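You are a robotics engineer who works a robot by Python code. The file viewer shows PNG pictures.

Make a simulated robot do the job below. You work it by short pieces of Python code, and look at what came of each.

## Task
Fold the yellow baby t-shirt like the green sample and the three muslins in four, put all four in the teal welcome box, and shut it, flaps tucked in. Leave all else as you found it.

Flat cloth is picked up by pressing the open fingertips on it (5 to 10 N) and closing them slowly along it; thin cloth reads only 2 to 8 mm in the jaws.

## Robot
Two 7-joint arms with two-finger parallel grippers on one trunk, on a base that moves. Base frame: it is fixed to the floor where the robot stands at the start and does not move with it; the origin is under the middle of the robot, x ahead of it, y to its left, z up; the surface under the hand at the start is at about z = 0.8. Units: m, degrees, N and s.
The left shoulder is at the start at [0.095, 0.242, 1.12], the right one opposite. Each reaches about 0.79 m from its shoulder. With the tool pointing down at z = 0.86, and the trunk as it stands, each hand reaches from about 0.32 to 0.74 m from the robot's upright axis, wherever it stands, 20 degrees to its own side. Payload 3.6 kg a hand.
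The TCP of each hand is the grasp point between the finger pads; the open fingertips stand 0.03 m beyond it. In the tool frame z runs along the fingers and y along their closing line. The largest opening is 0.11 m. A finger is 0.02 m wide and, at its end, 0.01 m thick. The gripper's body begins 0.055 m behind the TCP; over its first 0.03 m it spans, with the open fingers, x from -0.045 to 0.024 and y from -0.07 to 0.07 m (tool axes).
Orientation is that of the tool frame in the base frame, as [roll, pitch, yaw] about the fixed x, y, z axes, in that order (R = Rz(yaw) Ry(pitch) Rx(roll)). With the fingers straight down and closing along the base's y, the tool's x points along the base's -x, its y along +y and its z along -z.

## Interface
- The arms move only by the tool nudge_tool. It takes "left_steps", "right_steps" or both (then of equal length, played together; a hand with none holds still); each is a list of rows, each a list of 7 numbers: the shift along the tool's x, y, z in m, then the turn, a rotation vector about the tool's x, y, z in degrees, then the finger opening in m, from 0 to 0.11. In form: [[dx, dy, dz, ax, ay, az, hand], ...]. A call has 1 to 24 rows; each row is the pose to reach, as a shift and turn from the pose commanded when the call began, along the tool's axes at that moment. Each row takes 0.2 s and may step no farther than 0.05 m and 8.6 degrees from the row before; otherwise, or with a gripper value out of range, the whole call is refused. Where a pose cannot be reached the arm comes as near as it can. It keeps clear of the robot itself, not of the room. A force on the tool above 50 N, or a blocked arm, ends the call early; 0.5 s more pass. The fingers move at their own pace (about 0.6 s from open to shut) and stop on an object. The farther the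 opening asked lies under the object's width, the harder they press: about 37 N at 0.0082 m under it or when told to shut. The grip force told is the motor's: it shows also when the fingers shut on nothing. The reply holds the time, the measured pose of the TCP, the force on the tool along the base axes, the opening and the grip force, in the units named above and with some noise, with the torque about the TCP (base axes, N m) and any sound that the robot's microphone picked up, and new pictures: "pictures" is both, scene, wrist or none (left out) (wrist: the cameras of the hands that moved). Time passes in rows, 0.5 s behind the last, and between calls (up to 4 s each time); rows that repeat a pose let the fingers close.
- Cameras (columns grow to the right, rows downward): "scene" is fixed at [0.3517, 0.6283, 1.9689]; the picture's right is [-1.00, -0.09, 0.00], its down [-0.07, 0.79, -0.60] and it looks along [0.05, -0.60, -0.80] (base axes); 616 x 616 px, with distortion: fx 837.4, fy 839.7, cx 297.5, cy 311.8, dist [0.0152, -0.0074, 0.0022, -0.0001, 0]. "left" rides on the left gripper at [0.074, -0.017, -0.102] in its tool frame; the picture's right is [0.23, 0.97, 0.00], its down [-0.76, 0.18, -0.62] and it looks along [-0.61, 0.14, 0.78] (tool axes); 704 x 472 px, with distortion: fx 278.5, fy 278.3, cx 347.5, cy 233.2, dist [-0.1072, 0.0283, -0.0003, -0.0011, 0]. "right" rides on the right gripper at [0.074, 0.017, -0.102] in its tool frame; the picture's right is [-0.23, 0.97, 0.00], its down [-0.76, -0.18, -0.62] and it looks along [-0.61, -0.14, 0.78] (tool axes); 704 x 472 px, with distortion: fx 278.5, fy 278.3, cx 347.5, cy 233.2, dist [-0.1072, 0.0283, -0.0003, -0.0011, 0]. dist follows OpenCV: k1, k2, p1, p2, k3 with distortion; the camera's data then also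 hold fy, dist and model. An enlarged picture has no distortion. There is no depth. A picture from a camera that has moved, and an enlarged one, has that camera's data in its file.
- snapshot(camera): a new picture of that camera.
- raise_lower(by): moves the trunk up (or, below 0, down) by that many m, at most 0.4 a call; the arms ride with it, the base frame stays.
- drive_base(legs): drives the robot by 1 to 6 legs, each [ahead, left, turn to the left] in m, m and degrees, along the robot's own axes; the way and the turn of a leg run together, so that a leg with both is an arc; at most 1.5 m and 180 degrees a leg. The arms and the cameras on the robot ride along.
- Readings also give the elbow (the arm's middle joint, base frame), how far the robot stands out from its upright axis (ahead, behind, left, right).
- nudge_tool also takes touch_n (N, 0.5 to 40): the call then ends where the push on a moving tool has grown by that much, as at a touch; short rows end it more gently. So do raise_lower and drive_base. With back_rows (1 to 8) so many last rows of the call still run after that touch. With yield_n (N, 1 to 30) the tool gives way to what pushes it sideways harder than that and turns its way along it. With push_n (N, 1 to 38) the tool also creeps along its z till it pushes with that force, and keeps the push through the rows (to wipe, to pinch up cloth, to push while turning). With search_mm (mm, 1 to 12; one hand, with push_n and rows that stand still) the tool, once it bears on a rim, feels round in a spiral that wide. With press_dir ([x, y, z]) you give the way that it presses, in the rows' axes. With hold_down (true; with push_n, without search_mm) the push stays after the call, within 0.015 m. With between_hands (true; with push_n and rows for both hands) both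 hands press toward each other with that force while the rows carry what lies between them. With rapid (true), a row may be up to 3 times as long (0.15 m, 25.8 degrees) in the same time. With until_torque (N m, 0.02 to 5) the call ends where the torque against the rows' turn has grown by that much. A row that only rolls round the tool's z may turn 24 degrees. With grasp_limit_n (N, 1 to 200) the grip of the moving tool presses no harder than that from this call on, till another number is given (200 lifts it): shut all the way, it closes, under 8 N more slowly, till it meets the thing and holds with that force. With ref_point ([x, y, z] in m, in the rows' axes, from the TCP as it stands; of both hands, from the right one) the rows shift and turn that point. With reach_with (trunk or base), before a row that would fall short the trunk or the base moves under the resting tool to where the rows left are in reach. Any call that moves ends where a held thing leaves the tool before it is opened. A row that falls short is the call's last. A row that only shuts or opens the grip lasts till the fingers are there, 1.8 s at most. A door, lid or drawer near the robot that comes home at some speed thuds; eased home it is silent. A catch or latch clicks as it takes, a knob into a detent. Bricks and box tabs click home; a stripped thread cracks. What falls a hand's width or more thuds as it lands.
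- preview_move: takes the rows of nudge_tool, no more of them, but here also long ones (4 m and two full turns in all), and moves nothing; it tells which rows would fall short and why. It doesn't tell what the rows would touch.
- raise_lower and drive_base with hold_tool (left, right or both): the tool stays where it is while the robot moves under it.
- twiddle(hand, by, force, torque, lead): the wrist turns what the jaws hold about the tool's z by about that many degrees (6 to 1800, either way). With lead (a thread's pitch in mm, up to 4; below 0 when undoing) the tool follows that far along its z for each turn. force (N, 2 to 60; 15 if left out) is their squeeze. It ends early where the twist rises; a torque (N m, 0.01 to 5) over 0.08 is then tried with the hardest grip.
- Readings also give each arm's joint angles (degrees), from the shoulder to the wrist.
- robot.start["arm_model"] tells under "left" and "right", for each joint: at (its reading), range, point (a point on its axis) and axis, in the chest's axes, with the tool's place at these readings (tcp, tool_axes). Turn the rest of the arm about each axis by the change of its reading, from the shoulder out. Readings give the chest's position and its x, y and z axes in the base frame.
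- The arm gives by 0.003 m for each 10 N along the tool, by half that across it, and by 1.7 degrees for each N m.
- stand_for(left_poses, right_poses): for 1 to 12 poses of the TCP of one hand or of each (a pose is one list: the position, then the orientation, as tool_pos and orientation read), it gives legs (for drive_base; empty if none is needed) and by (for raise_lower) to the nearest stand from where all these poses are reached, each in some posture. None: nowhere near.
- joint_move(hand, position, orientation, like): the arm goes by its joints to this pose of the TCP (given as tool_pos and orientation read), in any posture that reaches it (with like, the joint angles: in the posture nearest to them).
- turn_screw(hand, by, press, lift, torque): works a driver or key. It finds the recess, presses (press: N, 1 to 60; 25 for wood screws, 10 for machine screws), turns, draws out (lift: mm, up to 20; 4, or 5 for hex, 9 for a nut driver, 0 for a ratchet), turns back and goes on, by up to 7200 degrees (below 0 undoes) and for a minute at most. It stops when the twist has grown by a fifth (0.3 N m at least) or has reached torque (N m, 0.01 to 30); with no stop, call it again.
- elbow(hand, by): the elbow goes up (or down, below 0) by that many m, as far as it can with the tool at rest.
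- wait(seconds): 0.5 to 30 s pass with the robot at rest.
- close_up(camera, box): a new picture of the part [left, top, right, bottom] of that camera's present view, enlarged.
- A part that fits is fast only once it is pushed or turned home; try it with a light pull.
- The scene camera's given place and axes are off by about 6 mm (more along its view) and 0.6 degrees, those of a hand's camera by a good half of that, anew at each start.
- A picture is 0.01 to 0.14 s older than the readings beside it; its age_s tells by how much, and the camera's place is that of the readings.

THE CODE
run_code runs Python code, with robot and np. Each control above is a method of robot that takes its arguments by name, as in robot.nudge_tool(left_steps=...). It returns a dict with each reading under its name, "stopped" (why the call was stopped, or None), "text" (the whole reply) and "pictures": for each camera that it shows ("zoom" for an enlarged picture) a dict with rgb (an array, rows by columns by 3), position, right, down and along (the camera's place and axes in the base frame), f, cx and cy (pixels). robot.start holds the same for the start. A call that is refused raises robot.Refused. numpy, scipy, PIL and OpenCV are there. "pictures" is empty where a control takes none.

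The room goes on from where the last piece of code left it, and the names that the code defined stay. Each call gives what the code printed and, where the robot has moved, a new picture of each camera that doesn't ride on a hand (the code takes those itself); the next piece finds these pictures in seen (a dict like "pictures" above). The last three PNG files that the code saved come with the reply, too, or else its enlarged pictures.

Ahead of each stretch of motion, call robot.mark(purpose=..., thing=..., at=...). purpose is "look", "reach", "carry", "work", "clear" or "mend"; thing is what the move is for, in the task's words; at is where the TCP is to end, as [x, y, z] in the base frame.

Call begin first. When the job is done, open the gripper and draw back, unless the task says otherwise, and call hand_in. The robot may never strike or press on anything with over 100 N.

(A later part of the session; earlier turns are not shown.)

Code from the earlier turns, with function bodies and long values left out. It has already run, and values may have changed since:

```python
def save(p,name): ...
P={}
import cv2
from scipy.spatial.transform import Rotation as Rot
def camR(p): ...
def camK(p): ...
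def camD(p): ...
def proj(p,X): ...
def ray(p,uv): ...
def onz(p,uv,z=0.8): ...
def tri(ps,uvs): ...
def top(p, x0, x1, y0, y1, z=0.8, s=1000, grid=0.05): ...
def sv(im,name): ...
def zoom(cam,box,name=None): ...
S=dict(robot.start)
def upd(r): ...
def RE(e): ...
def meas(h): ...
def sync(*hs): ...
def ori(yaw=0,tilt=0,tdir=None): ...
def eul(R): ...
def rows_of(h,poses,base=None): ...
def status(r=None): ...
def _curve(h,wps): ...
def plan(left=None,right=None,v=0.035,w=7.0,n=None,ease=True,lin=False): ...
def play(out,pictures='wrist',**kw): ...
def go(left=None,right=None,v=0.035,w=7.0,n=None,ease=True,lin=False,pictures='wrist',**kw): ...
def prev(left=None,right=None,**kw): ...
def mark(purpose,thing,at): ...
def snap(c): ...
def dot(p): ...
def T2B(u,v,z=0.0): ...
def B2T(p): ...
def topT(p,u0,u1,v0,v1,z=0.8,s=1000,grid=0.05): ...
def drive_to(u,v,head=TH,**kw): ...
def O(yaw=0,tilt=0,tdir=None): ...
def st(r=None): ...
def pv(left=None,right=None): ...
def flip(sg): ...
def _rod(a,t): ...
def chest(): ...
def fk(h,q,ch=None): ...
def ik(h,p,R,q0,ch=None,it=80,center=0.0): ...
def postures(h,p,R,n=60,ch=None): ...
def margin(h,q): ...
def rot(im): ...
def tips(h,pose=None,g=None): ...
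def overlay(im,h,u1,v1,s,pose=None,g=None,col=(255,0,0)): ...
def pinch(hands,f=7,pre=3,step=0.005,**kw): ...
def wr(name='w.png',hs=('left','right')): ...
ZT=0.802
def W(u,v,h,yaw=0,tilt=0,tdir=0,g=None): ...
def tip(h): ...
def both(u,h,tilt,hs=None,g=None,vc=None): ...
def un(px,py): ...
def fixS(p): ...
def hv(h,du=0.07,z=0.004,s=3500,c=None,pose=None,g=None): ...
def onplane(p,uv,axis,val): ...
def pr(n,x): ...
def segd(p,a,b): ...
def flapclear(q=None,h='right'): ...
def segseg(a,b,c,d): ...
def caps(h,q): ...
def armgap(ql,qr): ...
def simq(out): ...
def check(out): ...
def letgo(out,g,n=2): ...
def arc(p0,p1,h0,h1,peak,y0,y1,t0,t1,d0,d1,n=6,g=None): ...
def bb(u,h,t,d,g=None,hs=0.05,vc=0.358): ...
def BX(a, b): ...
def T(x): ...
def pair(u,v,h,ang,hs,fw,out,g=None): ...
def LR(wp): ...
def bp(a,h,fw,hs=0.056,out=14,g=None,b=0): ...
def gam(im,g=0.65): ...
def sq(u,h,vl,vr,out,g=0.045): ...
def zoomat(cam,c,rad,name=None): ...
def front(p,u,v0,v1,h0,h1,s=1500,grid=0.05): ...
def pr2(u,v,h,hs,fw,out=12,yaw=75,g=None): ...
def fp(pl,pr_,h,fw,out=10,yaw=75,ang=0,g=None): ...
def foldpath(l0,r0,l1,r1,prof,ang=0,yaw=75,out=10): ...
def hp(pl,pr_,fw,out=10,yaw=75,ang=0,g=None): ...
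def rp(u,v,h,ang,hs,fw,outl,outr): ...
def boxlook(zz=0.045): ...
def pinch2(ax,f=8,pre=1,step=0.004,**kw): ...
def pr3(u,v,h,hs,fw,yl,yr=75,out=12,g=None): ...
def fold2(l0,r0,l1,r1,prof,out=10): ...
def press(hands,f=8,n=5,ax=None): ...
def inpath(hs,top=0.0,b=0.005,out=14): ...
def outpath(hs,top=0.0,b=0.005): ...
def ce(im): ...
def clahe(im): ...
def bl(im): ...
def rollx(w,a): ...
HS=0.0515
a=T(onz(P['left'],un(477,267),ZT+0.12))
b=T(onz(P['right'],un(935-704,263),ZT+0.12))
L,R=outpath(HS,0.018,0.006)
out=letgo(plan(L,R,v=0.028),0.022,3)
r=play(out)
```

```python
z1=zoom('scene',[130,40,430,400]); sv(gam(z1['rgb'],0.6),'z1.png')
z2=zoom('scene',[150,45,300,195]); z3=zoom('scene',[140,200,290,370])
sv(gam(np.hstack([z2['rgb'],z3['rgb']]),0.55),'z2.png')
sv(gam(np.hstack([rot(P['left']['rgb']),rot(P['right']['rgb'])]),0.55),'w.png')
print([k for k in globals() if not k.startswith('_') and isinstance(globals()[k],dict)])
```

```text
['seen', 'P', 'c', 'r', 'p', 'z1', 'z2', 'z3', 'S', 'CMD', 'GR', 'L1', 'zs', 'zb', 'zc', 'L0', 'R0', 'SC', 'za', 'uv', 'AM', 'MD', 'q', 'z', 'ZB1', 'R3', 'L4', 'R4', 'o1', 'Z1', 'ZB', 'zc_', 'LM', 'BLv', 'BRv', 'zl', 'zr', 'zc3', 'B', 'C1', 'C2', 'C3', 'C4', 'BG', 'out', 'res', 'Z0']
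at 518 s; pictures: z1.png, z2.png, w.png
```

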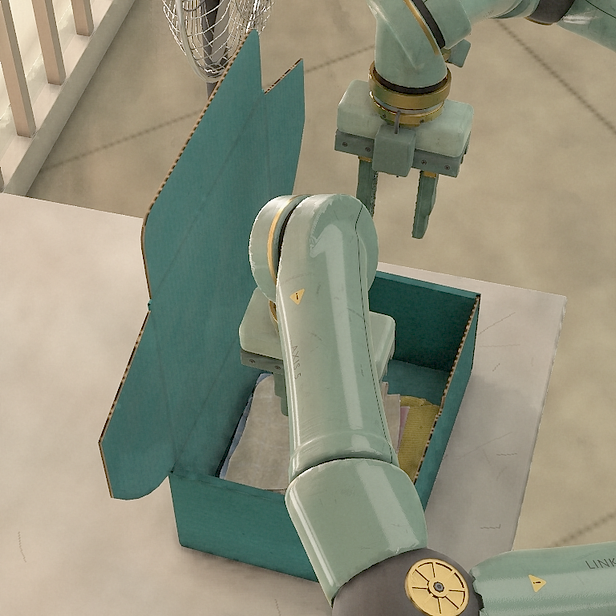

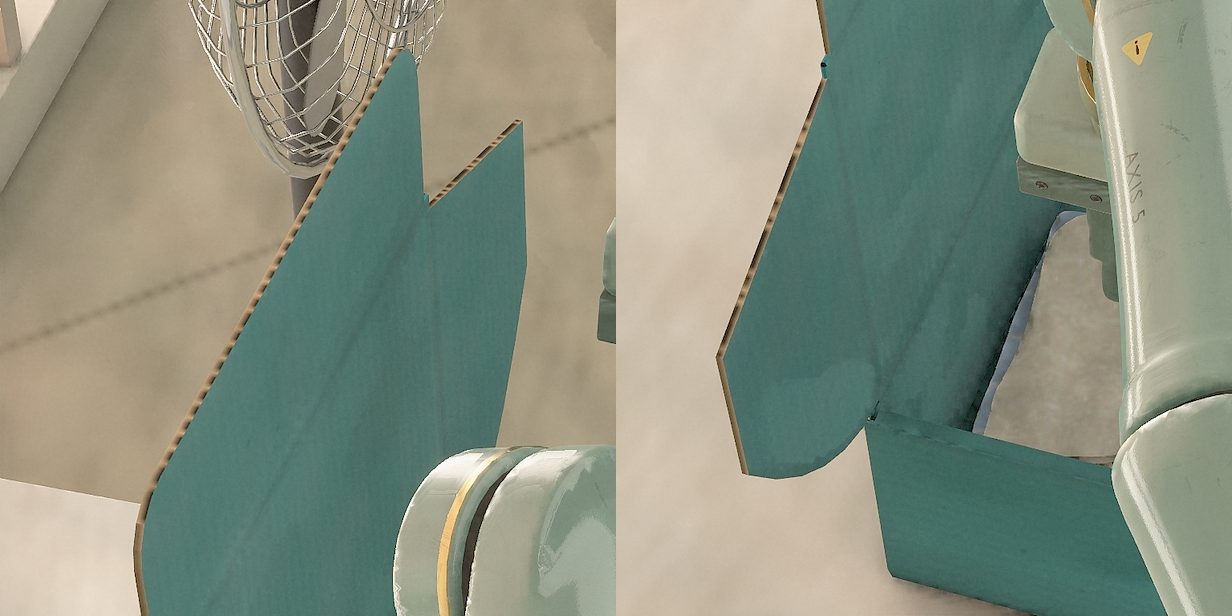

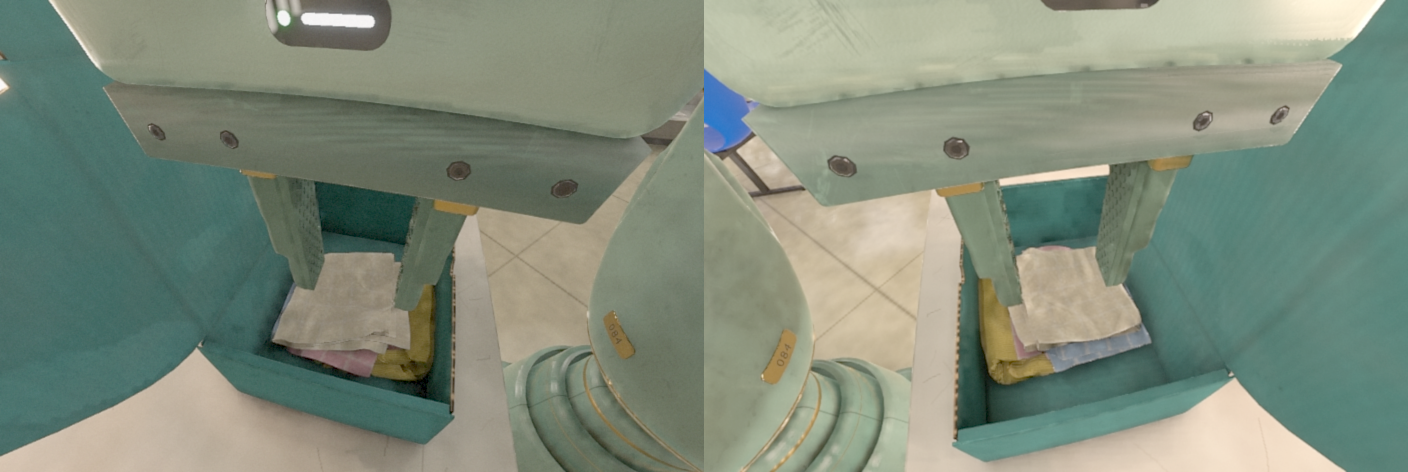

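```python
ZS2,ZS3,ZS1=z2,z3,z1
PL,PR=P['left'],P['right']
def zr_(cam,x0,y0,x1,y1): return zoom(cam,[703-x1,471-y1,703-x0,471-y0])
HL1=zr_('left',150,300,300,410); HL2=zr_('left',370,360,520,460); HR1=zr_('right',440,320,590,430); HR2=zr_('right',200,375,350,471)
im=np.vstack([np.hstack([rot(HL1['rgb'])[:470],rot(HL2['rgb'])[:470]]),np.hstack([rot(HR2['rgb'])[:470],rot(HR1['rgb'])[:470]])])
sv(gam(im,0.55),'z2.png'); print([x['rgb'].shape for x in(HL1,HL2,HR1,HR2)])
HL3=zr_('left',0,20,150,130); HL4=zr_('left',400,190,500,340); HR3=zr_('right',210,190,310,340)
sv(gam(np.vstack([np.hstack([rot(HL3['rgb'])[:470],rot(HL4['rgb'])[:470]]),np.hstack([rot(HR3['rgb'])[:470],rot(HR3['rgb'])[:470]*0])]),0.55),'z3.png')
```

```text
[(474, 704, 3), (474, 704, 3), (474, 704, 3), (474, 704, 3)]
at 518 s; pictures: z2.png, z3.png
```

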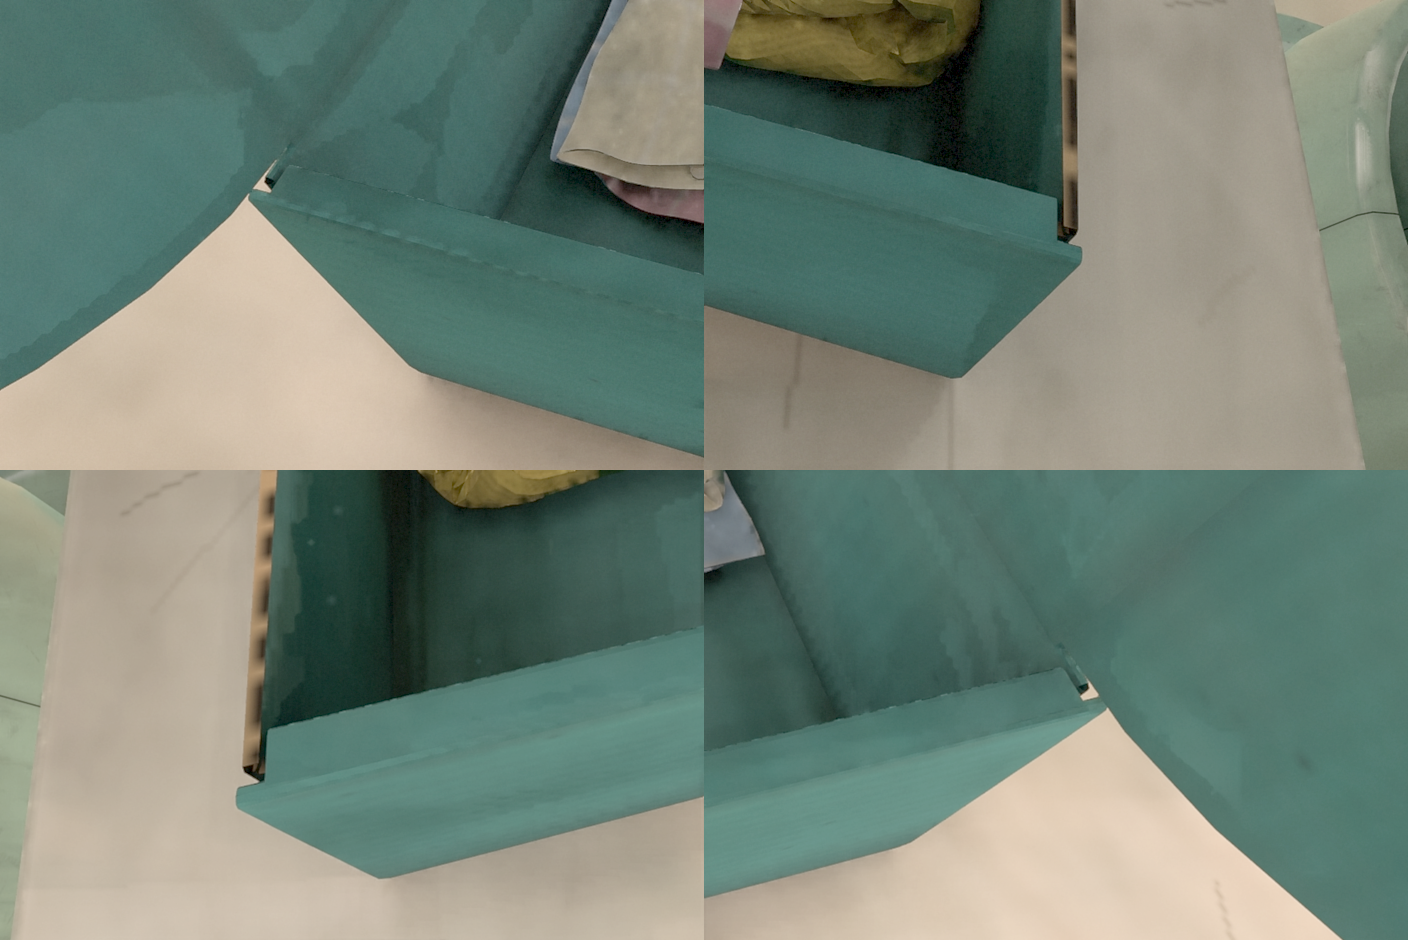

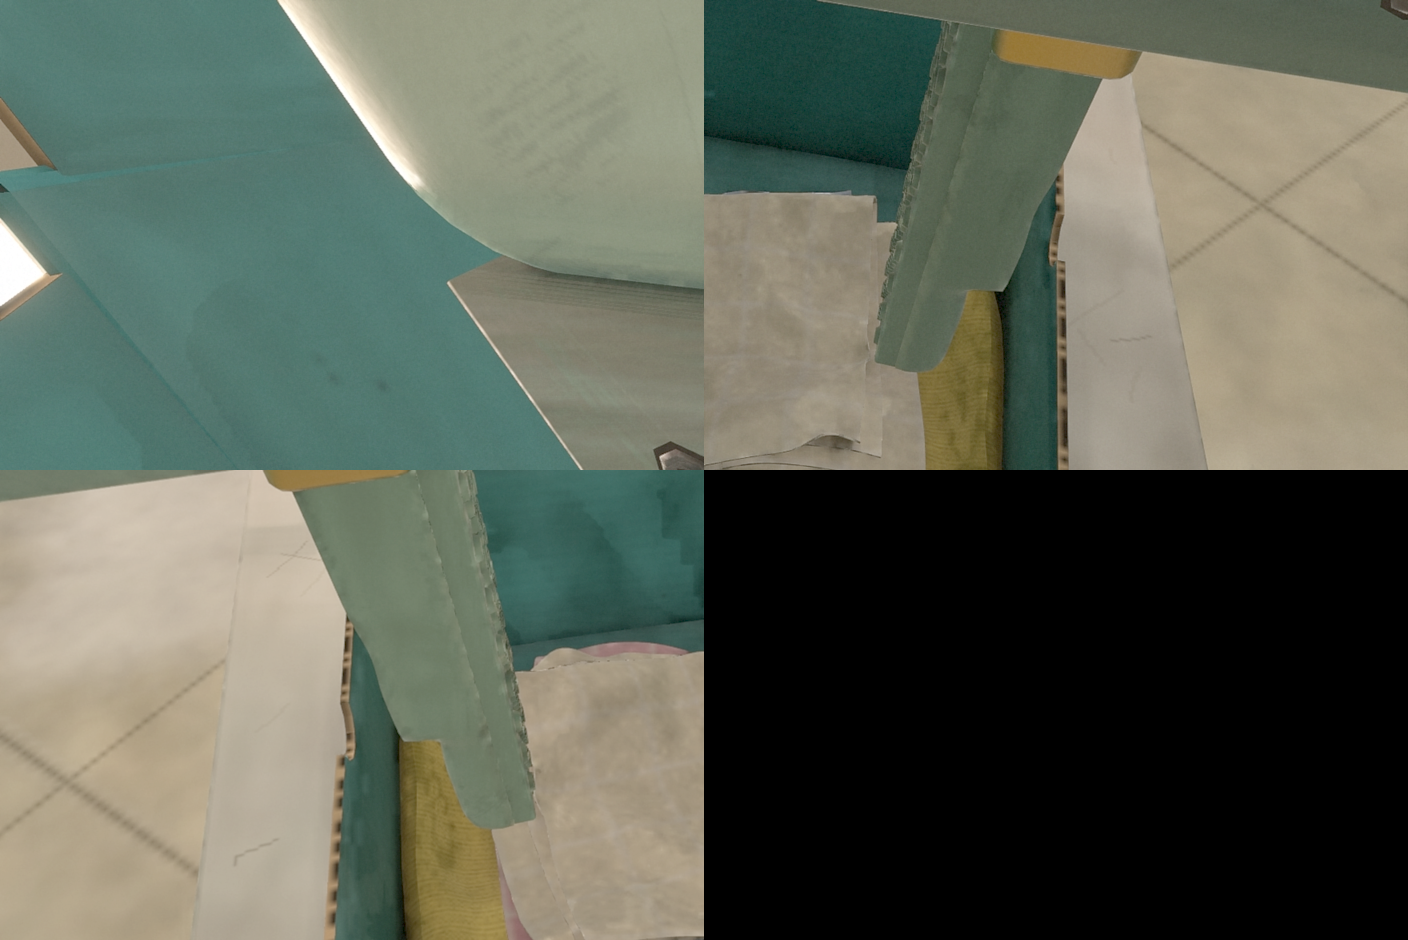

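```python
from scipy.optimize import least_squares
def uzz(z,x,y): return [z['rgb'].shape[1]-1-x,z['rgb'].shape[0]-1-y]
names=['bu','bv','ba','A','B','Bi','H','phi','Ll','wl','aL','aR','D','s1','s2','gam','F']
x0=dict(bu=.473,bv=-.160,ba=-2.6,A=.1075,B=.148,Bi=.138,H=.12,phi=95,Ll=.21,wl=.135,aL=0,aR=0,D=.1,s1=.2,s2=.09,gam=0,F=.1)
def box2B(m,a,b,h):
    t=np.radians(m['ba']); return T2B(m['bu']+a*np.cos(t)-b*np.sin(t),m['bv']+a*np.sin(t)+b*np.cos(t),ZT+h)
def lidp(m,s,b,n,phi=None):
    """s along the lid from the hinge, n toward the lid's inner side"""
    ph=np.radians(m['phi'] if phi is None else phi)
    return (m['A']-0.0015-s*np.cos(ph)-n*(-np.sin(ph))*(-1), b, m['H']+s*np.sin(ph)-n*np.cos(ph))
def dustp(m,sg,s,d,al=None,phi=None):
    al=np.radians((m['aL'] if sg>0 else m['aR']) if al is None else al)
    return lidp(m,s,sg*(m['wl']+d*np.cos(al)),d*np.sin(al),phi)
def frontp(m,b,d,g=None,phi=None):
    g=np.radians(m['gam'] if g is None else g); return lidp(m,m['Ll']+d*np.cos(g),b,d*np.sin(g),phi)
obs=[('l',HL1,uzz(HL1,249,194),lambda m:(m['A'],m['B'],m['H'])),('l',HL1,uzz(HL1,289,167),lambda m:(m['A']-.004,m['Bi'],m['H'])),('l',HL1,uzz(HL1,416,370),lambda m:(m['A'],m['B'],0)),
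('l',HL2,uzz(HL2,378,252),lambda m:(-m['A'],m['B'],m['H'])),('l',HL2,uzz(HL2,352,198),lambda m:(-m['A']+.004,m['Bi'],m['H'])),('l',HL2,uzz(HL2,255,378),lambda m:(-m['A'],m['B'],0)),
('r',HR2,uzz(HR2,236,330),lambda m:(-m['A'],-m['B'],m['H'])),('r',HR2,uzz(HR2,270,260),lambda m:(-m['A']+.004,-m['Bi'],m['H'])),('r',HR2,uzz(HR2,382,408),lambda m:(-m['A'],-m['B'],0)),
('r',HR1,uzz(HR1,403,237),lambda m:(m['A'],-m['B'],m['H'])),('r',HR1,uzz(HR1,360,198),lambda m:(m['A']-.004,-m['Bi'],m['H'])),('r',HR1,uzz(HR1,203,374),lambda m:(m['A'],-m['B'],0)),
('l',HL3,uzz(HL3,0,185),lambda m:lidp(m,m['Ll'],m['wl'],0)),
('s',ZS2,[428,198],lambda m:lidp(m,m['Ll'],-m['wl'],0)),('s',ZS2,[521,122],lambda m:dustp(m,-1,m['s1'],m['D'])),('s',ZS2,[526,265],lambda m:dustp(m,-1,m['s2'],m['D'])),
('s',ZS3,[210,64],lambda m:lidp(m,m['Ll'],m['wl'],0)),('s',ZS3,[104,357],lambda m:dustp(m,1,m['s1'],m['D'])),('s',ZS3,[131,473],lambda m:dustp(m,1,m['s2'],m['D'])),
('s',ZS3,[250,423],lambda m:(m['A'],m['B'],m['H'])),('s',ZS3,[275,575],lambda m:(m['A'],m['B'],0)),('s',ZS1,[481,294],lambda m:(-m['A'],-m['B'],m['H'])),
('s',ZS2,[403,49],lambda m:frontp(m,-m['wl']+0.03,m['F'])),('s',ZS2,[152,490],lambda m:frontp(m,m['wl']-0.03,m['F']))]
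def adj(p,d):
    q=dict(p); Rr=Rot.from_rotvec(d[3:]); q['position']=np.array(p['position'])+d[:3]
    for k in('right','down','along'): q[k]=Rr.apply(p[k])
    return q
def resid(x,ret=False):
    m=dict(zip(names,x[:len(names)])); D={c:x[len(names)+6*i:len(names)+6*i+6] for i,c in enumerate('lrs')}; r=[]
    for i,(c,z,uv,f) in enumerate(obs):
        q=adj(z,D[c]); X=box2B(m,*f(m)); d=ray(q,uv)[0]; e=(X-q['position']); e=e-d*(e@d); r+=list(e/(0.001 if i<len(obs)-2 else 0.004))
    if ret: return np.array(r).reshape(-1,3)
    for c,(sp,sa) in zip('lrs',((.003,.007),(.003,.007),(.007,.012))): r+=list(D[c][:3]/sp)+list(D[c][3:]/sa)
    r+=[(m['Ll']-(2*m['A']-0.005))/0.002,(m['wl']-(m['Bi']-.002))/0.002,(m['F']-0.1)/0.02,(m['aL']-m['aR'])/20]
    return np.array(r)
sol=least_squares(resid,np.r_[[x0[k] for k in names],np.zeros(18)],x_scale='jac')
M=dict(zip(names,sol.x)); sd=np.sqrt(np.diag(np.linalg.pinv(sol.jac.T@sol.jac)))
print({k:(round(M[k],4),round(s,4)) for k,s in zip(names,sd)}); DC={c:sol.x[len(names)+6*i:len(names)+6*i+6] for i,c in enumerate('lrs')}
print({c:np.round(d,4) for c,d in DC.items()}); print(np.round(np.linalg.norm(resid(sol.x,True),axis=1),1))
```

```text
{'bu': (np.float64(0.4743), np.float64(0.0025)), 'bv': (np.float64(-0.1735), np.float64(0.0023)), 'ba': (np.float64(-3.6125), np.float64(0.2728)), 'A': (np.float64(0.1099), np.float64(0.0006)), 'B': (np.float64(0.1496), np.float64(0.0012)), 'Bi': (np.float64(0.1417), np.float64(0.0012)), 'H': (np.float64(0.1197), np.float64(0.0012)), 'phi': (np.float64(89.167), np.float64(0.5111)), 'Ll': (np.float64(0.2139), np.float64(0.0016)), 'wl': (np.float64(0.1382), np.float64(0.0011)), 'aL': (np.float64(-1.6221), np.float64(0.6476)), 'aR': (np.float64(0.4701), np.float64(0.7909)), 'D': (np.float64(0.1089),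 np.float64(0.0013)), 's1': (np.float64(0.1677), np.float64(0.0017)), 's2': (np.float64(0.0935), np.float64(0.0016)), 'gam': (np.float64(0.396), np.float64(2.2907)), 'F': (np.float64(0.0817), np.float64(0.0039))}
{'l': array([-0.0006, -0.0018, -0.0012, -0.0069,  0.0028, -0.0049]), 'r': array([ 0.0004,  0.0005, -0.0051, -0.0075,  0.0003,  0.0092]), 's': array([ 0.001 ,  0.0075,  0.0073,  0.0094, -0.0115, -0.0106])}
[0.3 0.4 0.5 0.6 0.1 0.3 0.3 0.3 1.1 0.9 0.4 0.6 0.2 0.8 0.4 0.4 0.6 0.4
 0.4 0.9 0.4 0.7 1.5 2. ]
at 518 s; pictures: none, as the robot has not moved
```

```python
for c,z,uv,f in obs[:12]:
    a,b,h=f(M); print(c,np.round((a,b,h),3),T(onz(z,uv,ZT+h)),T(box2B(M,a,b,h)))
def edges(m,phi=None,aL=None,aR=None,g=None):
    A,B,H,Bi=m['A'],m['B'],m['H'],m['Bi']; E=[]
    E.append([(A,B,H),(-A,B,H),(-A,-B,H),(A,-B,H),(A,B,H)]); E.append([(A,B,H),(A,B,0),(-A,B,0),(-A,B,H)]); E.append([(A,-B,H),(A,-B,0),(-A,-B,0),(-A,-B,H)]); E.append([(-A,B,0),(-A,-B,0)])
    E.append([(A,Bi,H),(-A,Bi,H)]);E.append([(A,-Bi,H),(-A,-Bi,H)])
    E.append([lidp(m,0,m['wl'],0,phi),lidp(m,m['Ll'],m['wl'],0,phi),lidp(m,m['Ll'],-m['wl'],0,phi),lidp(m,0,-m['wl'],0,phi)])
    for sg,al in((1,aL),(-1,aR)): E.append([dustp(m,sg,s,d,al,phi) for s,d in DUST(m)])
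    E.append([frontp(m,b,d,g,phi) for b,d in FRONT(m)])
    return E
DUST=lambda m:[(m['Ll']-0.008,0),(m['s1'],m['D']),(m['s2'],m['D']),(0.055,0.095),(0.025,0.065),(0.008,0.03),(0.004,0)]
FRONT=lambda m:[(m['wl'],0),(m['wl'],m['F']-0.03),(m['wl']-0.03,m['F']),(-m['wl']+0.03,m['F']),(-m['wl'],m['F']-0.03),(-m['wl'],0)]
def draw(p,m,c=None,g_=0.6,**kw):
    q=adj(p,DC[c]) if c else p; im=np.ascontiguousarray(gam(p['rgb'],g_))
    for e in edges(m,**kw):
        e=np.array(e); pts=np.concatenate([np.linspace(e[i],e[i+1],12) for i in range(len(e)-1)])
        uv=proj(q,np.array([box2B(m,*x) for x in pts]))
        for a,b in zip(uv[:-1],uv[1:]):
            if a[0]>-5000 and b[0]>-5000 and np.abs(a).max()<5000 and np.abs(b).max()<5000: cv2.line(im,tuple(np.round(a*8).astype(int)),tuple(np.round(b*8).astype(int)),(255,40,40),1,cv2.LINE_AA,3)
    return im
sv(np.hstack([rot(draw(PL,M,'l')),rot(draw(PR,M,'r'))]),'w.png')
sv(np.hstack([draw(ZS2,M,'s'),draw(ZS3,M,'s')]),'z2.png')
```

```text
l [0.11 0.15 0.12] [ 0.596 -0.027  0.12 ] [ 0.593 -0.031  0.12 ]
l [0.106 0.142 0.12 ] [ 0.59  -0.034  0.12 ] [ 0.589 -0.039  0.12 ]
l [0.11 0.15 0.  ] [ 0.595 -0.026  0.   ] [ 0.593 -0.031  0.   ]
l [-0.11  0.15  0.12] [ 0.375 -0.015  0.12 ] [ 0.374 -0.017  0.12 ]
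l [-0.106  0.142  0.12 ] [ 0.379 -0.022  0.12 ] [ 0.378 -0.025  0.12 ]
l [-0.11  0.15  0.  ] [ 0.375 -0.013  0.   ] [ 0.374 -0.017  0.   ]
r [-0.11 -0.15  0.12] [ 0.353 -0.313  0.12 ] [ 0.355 -0.316  0.12 ]
r [-0.106 -0.142  0.12 ] [ 0.359 -0.305  0.12 ] [ 0.36  -0.308  0.12 ]
r [-0.11 -0.15  0.  ] [ 0.353 -0.312  0.   ] [ 0.355 -0.316  0.   ]
r [ 0.11 -0.15  0.12] [ 0.578 -0.33   0.12 ] [ 0.575 -0.33   0.12 ]
r [ 0.106 -0.142  0.12 ] [ 0.575 -0.321  0.12 ] [ 0.571 -0.322  0.12 ]
r [ 0.11 -0.15  0.  ] [ 0.577 -0.328  0.   ] [ 0.575 -0.33   0.   ]
at 518 s; pictures: w.png, z2.png
```

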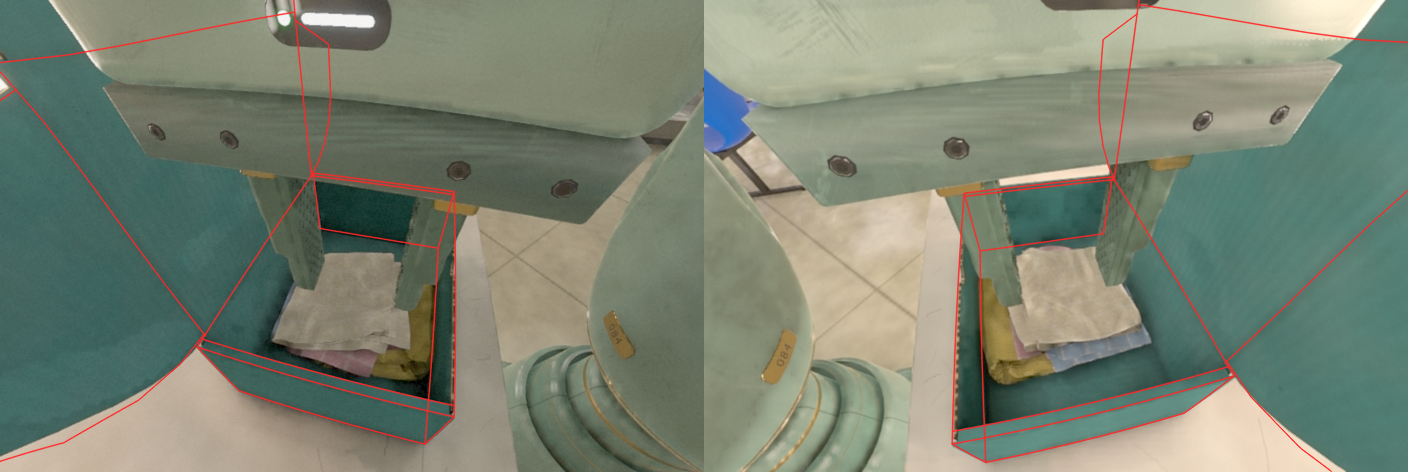

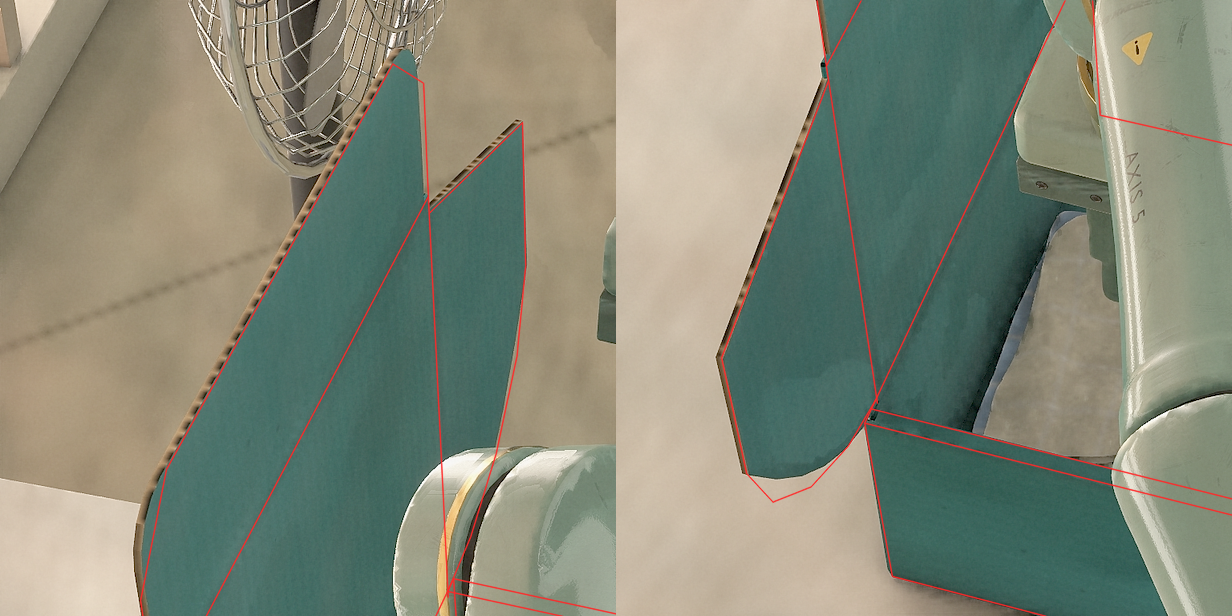

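```python
def lidview(p,m,c,b0,b1,s0,s1,sc=3000,phi=None,n=0.0):
    q=adj(p,DC[c]); bs=b1-(np.arange(int((b1-b0)*sc))+.5)/sc; ss=s1-(np.arange(int((s1-s0)*sc))+.5)/sc
    o=box2B(m,*lidp(m,0,0,n,phi)); es=box2B(m,*lidp(m,1,0,n,phi))-o; eb=box2B(m,*lidp(m,0,1,n,phi))-o
    X=o+ss[:,None,None]*es+bs[None,:,None]*eb; uv=proj(q,X).astype(np.float32)
    im=gam(cv2.remap(np.ascontiguousarray(p['rgb']),uv[...,0],uv[...,1],cv2.INTER_CUBIC),0.55)
    for x in np.arange(np.ceil(s0/.02)*.02,s1,.02):
        r=int((s1-x)*sc); cv2.line(im,(0,r),(im.shape[1],r),(255,255,255),1) if False else cv2.line(im,(0,r),(10,r),(255,0,0),1); cv2.putText(im,f'{x:.2f}',(11,r+4),0,.38,(255,0,0),1,cv2.LINE_AA)
    for y in np.arange(np.ceil(b0/.02)*.02,b1,.02):
        cc=int((b1-y)*sc); cv2.line(im,(cc,0),(cc,10),(0,0,255),1); cv2.putText(im,f'{y:.2f}',(cc-14,22),0,.36,(0,0,255),1,cv2.LINE_AA)
    return im
ZS4=zoom('scene',[140,150,260,345]); ZS5=zoom('scene',[200,45,320,200])
sv(np.hstack([lidview(ZS4,M,'s',0.04,0.27,-0.01,0.32),lidview(ZS5,M,'s',-0.27,-0.04,-0.01,0.32)]),'z1.png')
sv(lidview(HL3,M,'l',0.08,0.18,0.15,0.26,7000),'z2.png')
```

```text
at 518 s; pictures: z1.png, z2.png
```

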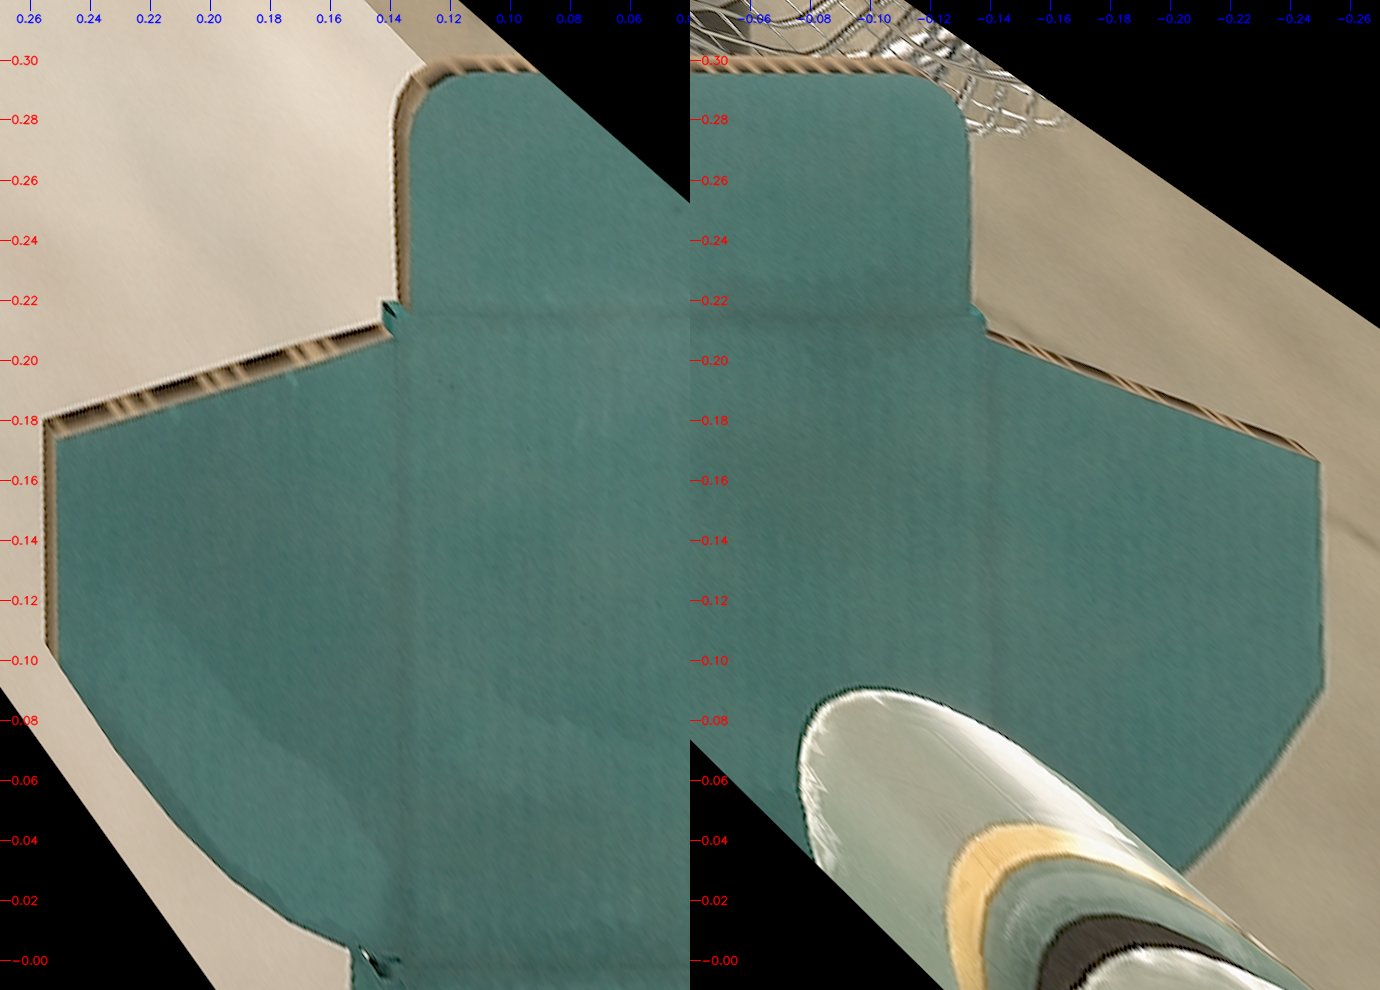

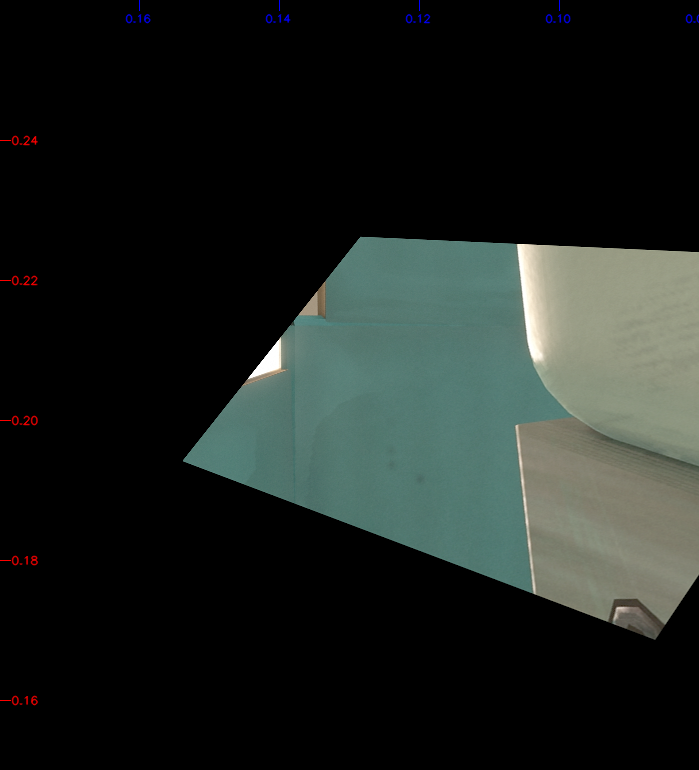

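```python
M.update(bv=-0.172,D=0.112,s1=0.171,s2=0.095,F=0.082,Ll=0.214,wl=0.138,aL=-1.0,aR=0.0,gam=0.0)
DUST=lambda m:[(0.208,0),(0.171,0.112),(0.095,0.112),(0.07,0.094),(0.047,0.075),(0.028,0.057),(0.012,0.033),(0.002,0.006)]
FRONT=lambda m:[(.133,0),(.133,.062),(.127,.076),(.113,.082),(-.113,.082),(-.127,.076),(-.133,.062),(-.133,0)]
def unit(x): x=np.array(x,float); return x/np.linalg.norm(x)
def dustpose(sg,al,phi,tau=30,s=0.155,d=0.087,back=0.0,cam=1,g=None,m=None,off=(0,0,0)):
    m=m or M; P_=lambda s_,d_:box2B(m,*dustp(m,sg,s_,d_,al,phi))
    o=P_(s,d); es=unit(P_(s+1,d)-o); ed=unit(P_(s,d+1)-o); t=np.radians(tau)
    z=-(np.cos(t)*es+np.sin(t)*ed); x=cam*(np.cos(t)*ed-np.sin(t)*es); y=np.cross(z,x)
    R=Rot.from_matrix(np.c_[x,y,z]); return (o-z*(0.03+back)+np.array(off),R,g)
def p6(w): return [round(float(x),4) for x in w[0]]+[round(float(x),2) for x in w[1].as_euler('xyz',degrees=True)]
for cam in(1,-1):
    keys=[(0,89),(45,87),(98,80),(96,60),(91,40)]
    Lk=[dustpose(1,a,ph,cam=cam) for a,ph in keys]; Rk=[dustpose(-1,a,ph,cam=cam) for a,ph in keys]
    print(cam,[T(w[0]) for w in Lk])
    r=robot.stand_for(left_poses=[p6(w) for w in Lk],right_poses=[p6(w) for w in Rk]); print(r['text'])
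print(S['trunk travel left (down, up)'],S['stands out'],S['chest position'],S['chest axes'])
```

```text
1 [array([0.595, 0.061, 0.301]), array([0.514, 0.036, 0.297]), array([ 0.46 , -0.047,  0.28 ]), array([ 0.413, -0.041,  0.226]), array([ 0.387, -0.03 ,  0.158])]
legs: []
by: 0.1
-1 [array([0.595, 0.061, 0.301]), array([0.514, 0.036, 0.297]), array([ 0.46 , -0.047,  0.28 ]), array([ 0.413, -0.041,  0.226]), array([ 0.387, -0.03 ,  0.158])]
legs: [[0.15, 0.0, 0.0], [0.0, 0.0, -15.0]]
by: 0.3
[-0.239, 0.524] [0.53, 0.31, 0.47, 0.45] [0.0253, -0.1745, 1.1253] [[0.9645, -0.1618, -0.2087], [0.1654, 0.9862, -0.0002], [0.2059, -0.0343, 0.978]]
at 518 s; pictures: scene
```

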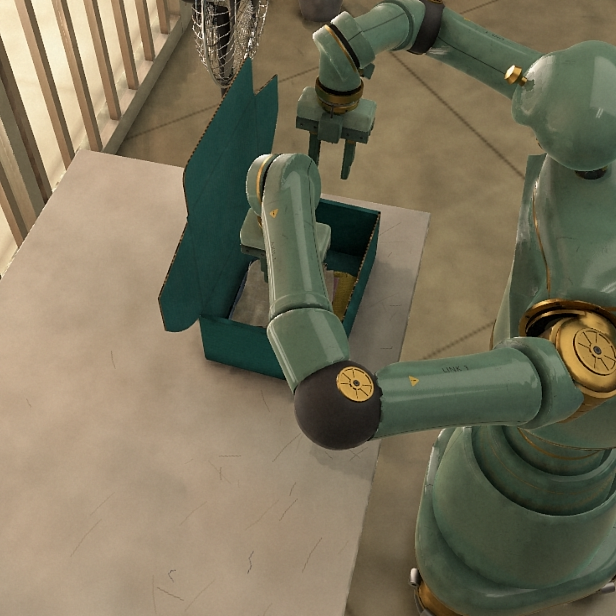

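```python
def chest_at(du=0,dz=0,dv=0,unbow=0):
    c,R=chest(); d=T2B(du,dv)-T2B(0,0); d[2]=dz
    return c+d,R@Rot.from_euler('y',-unbow,degrees=True).as_matrix()
def simc(out,ch,q0=None):
    q={h:np.array(S[h+'_joint angles'],float) for h in('left','right')} if q0 is None else dict(q0); res=[]
    for i in range(len(next(iter(out.values())))):
        e=0
        for h,ps in out.items():
            q[h],ee=ik(h,ps[i][0],ps[i][1],q[h],ch); e=max(e,ee)
        res.append((dict(q),e))
    return res
def dustpath(sg,cam=1,tau=30,phiend=40):
    pre=[dustpose(sg,0,89,tau,back=0.045,cam=cam),dustpose(sg,0,89,tau,cam=cam)]
    fold=[dustpose(sg,a,ph,tau,cam=cam) for a,ph in[(20,89),(40,88),(60,86),(80,82),(95,76),(97,68),(96,58),(94,49),(91,phiend)]]
    return pre+fold
for du in(0,-0.04,-0.08):
  for dz in(0,0.1,0.2):
    out=plan(dustpath(1),dustpath(-1),lin=True); res=simc(out,chest_at(du,dz))
    print(du,dz,'maxerr',round(max(e for q,e in res),3),'L',np.round(res[6][0]['left']),np.round(res[-1][0]['left']),'R',np.round(res[-1][0]['right']))
```

```text
0 0 maxerr 0.249 L [ 118.   36.  -83.   53.  163. -124.  -24.] [  88.   37. -119.  143.   44. -158.  171.] R [ 143.  -22. -146.  143.   93. -126.  171.]
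0 0.1 maxerr 0.045 L [ 107.   41.  -83.   64.  151. -108.  -34.] [  79.   33. -130.  136.   23. -146.  171.] R [  65.   32. -117.  135.   28. -158.  171.]
0 0.2 maxerr 0.0 L [ 95.  42. -82.  66. 142. -96. -44.] [  63.   32. -126.  117.    0. -127.  164.] R [  34.   35.  -94.  116.  -23. -112.  138.]
-0.04 0 maxerr 0.07 L [ 118.   20.  -79.   20.  163. -137.  -31.] [ 102.   34. -127.  143.   42. -142.  171.] R [  77.   34. -104.  143.   48. -162.  167.]
-0.04 0.1 maxerr 0.0 L [ 107.   31.  -81.   43.  152. -115.  -39.] [  87.   31. -132.  132.   24. -136.  171.] R [  67.   34. -112.  131.   18. -140.  157.]
-0.04 0.2 maxerr 0.0 L [  96.   32.  -80.   46.  143. -103.  -49.] [  65.   33. -122.  113.   -3. -117.  158.] R [  32.   34.  -84.  113.  -27. -100.  130.]
-0.08 0 maxerr 1.341 L [ 118.   11.  -82.    3.  163. -139.  -39.] [  9.   3. -25. 140.  -6. -70.  39.] R [  86.   35. -107.  140.   41. -144.  159.]
-0.08 0.1 maxerr 0.016 L [ 110.   22.  -93.   26.  161. -115.  -49.] [  94.   29. -135.  127.   24. -126.  171.] R [  60.   37.  -99.  127.    5. -121.  139.]
-0.08 0.2 maxerr 1.122 L [  99.   11.  -73.    3.  141. -114.  -64.] [ 111.  -22. -146.  117. -163.  110.  -20.] R [ 30.  32. -76. 108. -29. -90. 123.]
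at 518 s; pictures: none, as the robot has not moved
```

```python
def shift(ws,du=0,dz=0):
    d=T2B(du,0)-T2B(0,0); d[2]=dz
    return [(p-d,R,0.02 if g is None else g) for p,R,g in ws]
for du,dz in((0,0.1),(0,0.15),(0,0.2),(-0.03,0.15),(0.03,0.2),(0.03,0.25)):
    print(du,dz,end=' : '); r=pv(shift(dustpath(1),du,dz),shift(dustpath(-1),du,dz))
```

```text
0 0.1 : left hand would fall short: row 9, 10, 11 (row 9: joint 4 at its end (1 is at the shoulder); short by 0.032 m and 10.0 degrees; another posture of the arm reaches the last pose; with reach_with the robot looks for a place from which the rows are in reach)
right hand would fall short: row 9, 10, 11 (row 9: joint 4, 7 at its end (1 is at the shoulder); short by 0.036 m and 11.0 degrees; another posture of the arm reaches the last pose; with reach_with the robot looks for a place from which the rows are in reach)
0 0.15 : every row is in reach
0 0.2 : every row is in reach
-0.03 0.15 : every row is in reach
0.03 0.2 : every row is in reach
0.03 0.25 : every row is in reach
at 518 s; pictures: scene
```

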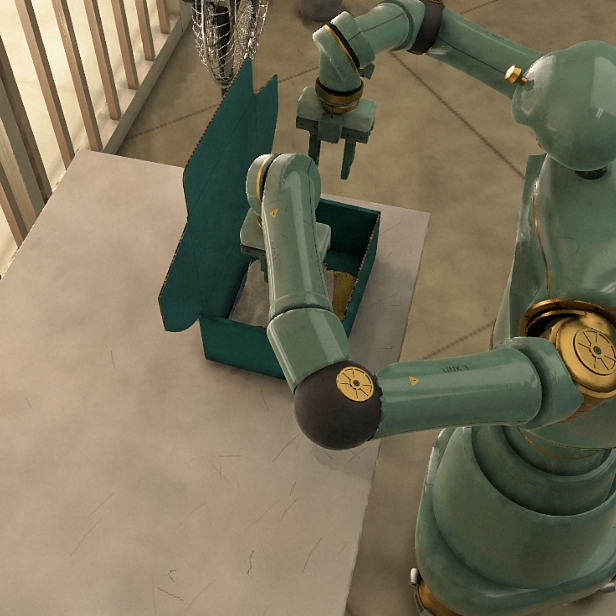

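```python
mark('reach','box flaps',T2B(0.453,-0.041,1.232))
r=upd(robot.raise_lower(by=0.17)); sync(); st(r); print(tip('left'),tip('right'),S['chest axes'],S['stands out'])
r=pv(shift(dustpath(1)),shift(dustpath(-1)))
snap('left');snap('right')
sv(np.hstack([rot(draw(P['left'],M,'l')),rot(draw(P['right'],M,'r'))]),'w.png')
```

```text
left uvz [ 0.4535 -0.0411  1.2312] [178.2, 7.0, 78.1] F [-0.7, 0.4, -0.4] open 0.0398 gf 0.1 q [111.2, 33.3, -91.4, 94.0, 142.5, -109.6, 4.6]
right uvz [ 0.4426 -0.2774  1.2306] [-178.1, 6.9, -101.7] F [-0.4, -0.1, -0.2] open 0.04 gf 0.0 q [108.2, 31.1, -86.8, 95.9, 141.0, -112.4, 15.3]
t 520.2 base uv [-0.0218 -0.1693] -9.7 chest [ 0.003 -0.168  1.297]
[ 0.4543 -0.0447  0.3994] [ 0.4438 -0.2739  0.3988] [[0.984, -0.165, -0.0679], [0.1654, 0.9862, 0.0], [0.0669, -0.0112, 0.9977]] [0.53, 0.31, 0.46, 0.44]
every row is in reach
at 520 s; pictures: scene, w.png
```

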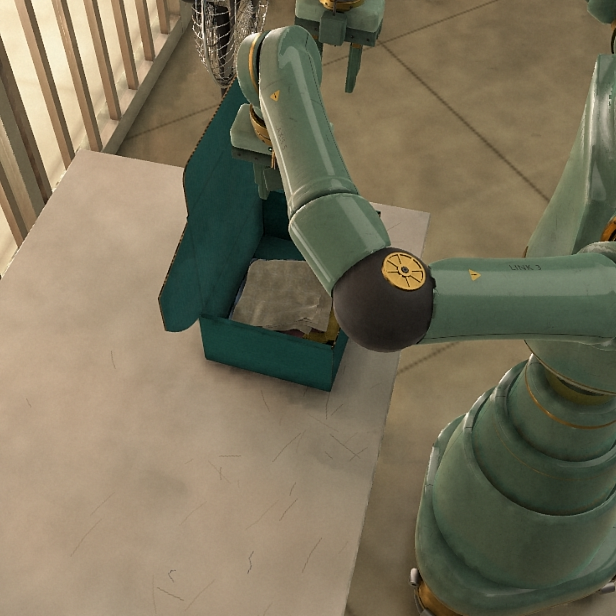

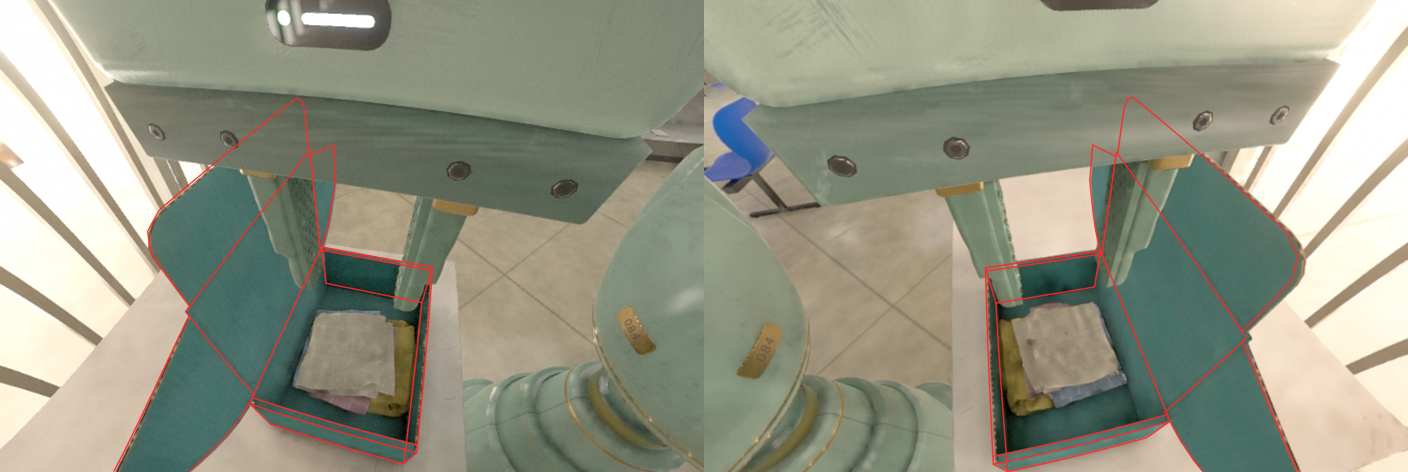

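```python
def boxvec(a,b,h,m=None): m=m or M; return box2B(m,a,b,h)-box2B(m,0,0,0)
def cornerpose(Q,th,g,side=1,m=None,lat=0):
    """Q: box coords of the near finger's inner tip edge; th: lean (fingers pointing away)"""
    m=m or M; R=O(-90*side+m['ba'],np.hypot(th,lat),np.degrees(np.arctan2(-side*lat,th))+m['ba'])
    return (box2B(m,*Q)-R.apply([0,-side*g/2,0.03]),R,g)
def lidp(m,s,b,n,phi=None):
    ph=np.radians(m['phi'] if phi is None else phi)
    return (m['A']-0.0015-s*np.cos(ph)-n*np.sin(ph), b, m['H']+s*np.sin(ph)-n*np.cos(ph))
print(np.round(lidp(M,0.214,0,0,40),3),np.round(frontp(M,0,0.05,108,40),3))
La=[dustpose(1,0,89,tau=20,s=0.235,d=0.085,g=0.04,off=boxvec(-0.05,0,0.02)),dustpose(1,M['aL'],M['phi'],back=0.042,g=0.04)]
Ra=[dustpose(-1,0,89,tau=20,s=0.235,d=0.085,g=0.04,off=boxvec(-0.05,0,0.02)),dustpose(-1,M['aR'],M['phi'],back=0.042,g=0.04)]
out=plan(La,Ra,v=0.028); res=simq(out); print(np.round(res[-1][0]['left']),np.round(res[-1][0]['right'])); prev(La,Ra,v=0.028)
Lf=[cornerpose(frontp(M,0.02,0.05,g_,40),th,0.07) for g_,th in((0,0),(40,15),(80,35),(108,48),(128,55))]+[cornerpose(frontp(M,0.02,0.045,108,ph),th,0.06) for ph,th in((30,55),(17,62))]+[cornerpose((-0.15,0.02,0.125),0,0.06)]
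n=len(Lf); dp=shift(dustpath(-1))
r=pv(shift(dustpath(1))+shift(Lf),dp+[dp[-1]]*n)
```

```text
[-0.056  0.     0.257] [-0.074  0.     0.211]
[  91.   27.  -78.   35.  146. -111.  -49.] [  85.   41.  -71.   60.  138. -104.  -35.]
10 rows: every row is in reach
every row is in reach
at 520 s; pictures: scene
```

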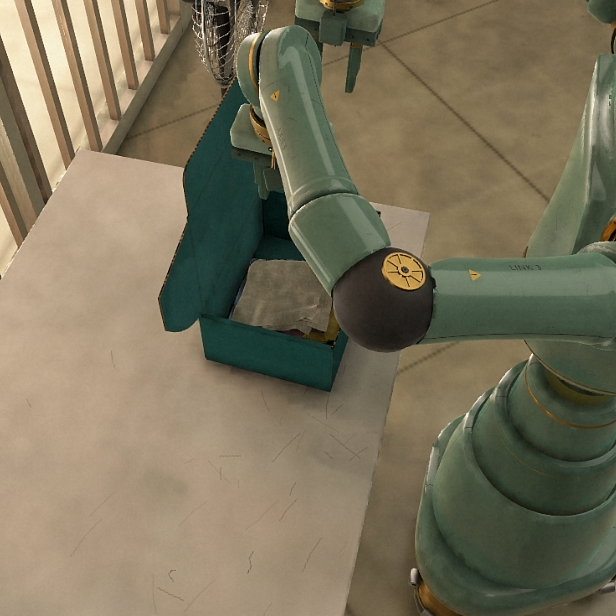

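```python
mark('reach','box flaps',La[-1][0])
r=play(out); st(r); print(tip('left'),tip('right'))
sv(np.hstack([rot(draw(P['left'],M,'l')),rot(draw(P['right'],M,'r'))]),'w.png')
z=zoom('scene',[110,20,430,380]); sv(draw(z,M,'s'),'z1.png')
```

```text
["left joints allow a turn about the tool's z of: [130.0, -230.0]", "right joints allow a turn about the tool's z of: [220.0, -170.0]"]
left uvz [0.5975 0.0811 1.1396] [178.9, 29.9, 75.3] F [0.1, 0.5, 0.0] open 0.0398 gf 0.1 q [90.6, 26.9, -76.2, 35.7, 144.6, -112.0, -48.6]
right uvz [ 0.5615 -0.44    1.1397] [-178.8, 30.3, -102.5] F [-0.7, -0.3, 0.0] open 0.04 gf 0.0 q [85.1, 41.3, -70.5, 61.5, 137.8, -104.0, -34.7]
t 522.7 base uv [-0.0218 -0.1693] -9.7 chest [ 0.003 -0.168  1.297]
[0.5967 0.0662 0.3116] [ 0.563  -0.425   0.3118]
at 523 s; pictures: scene, w.png, z1.png
```

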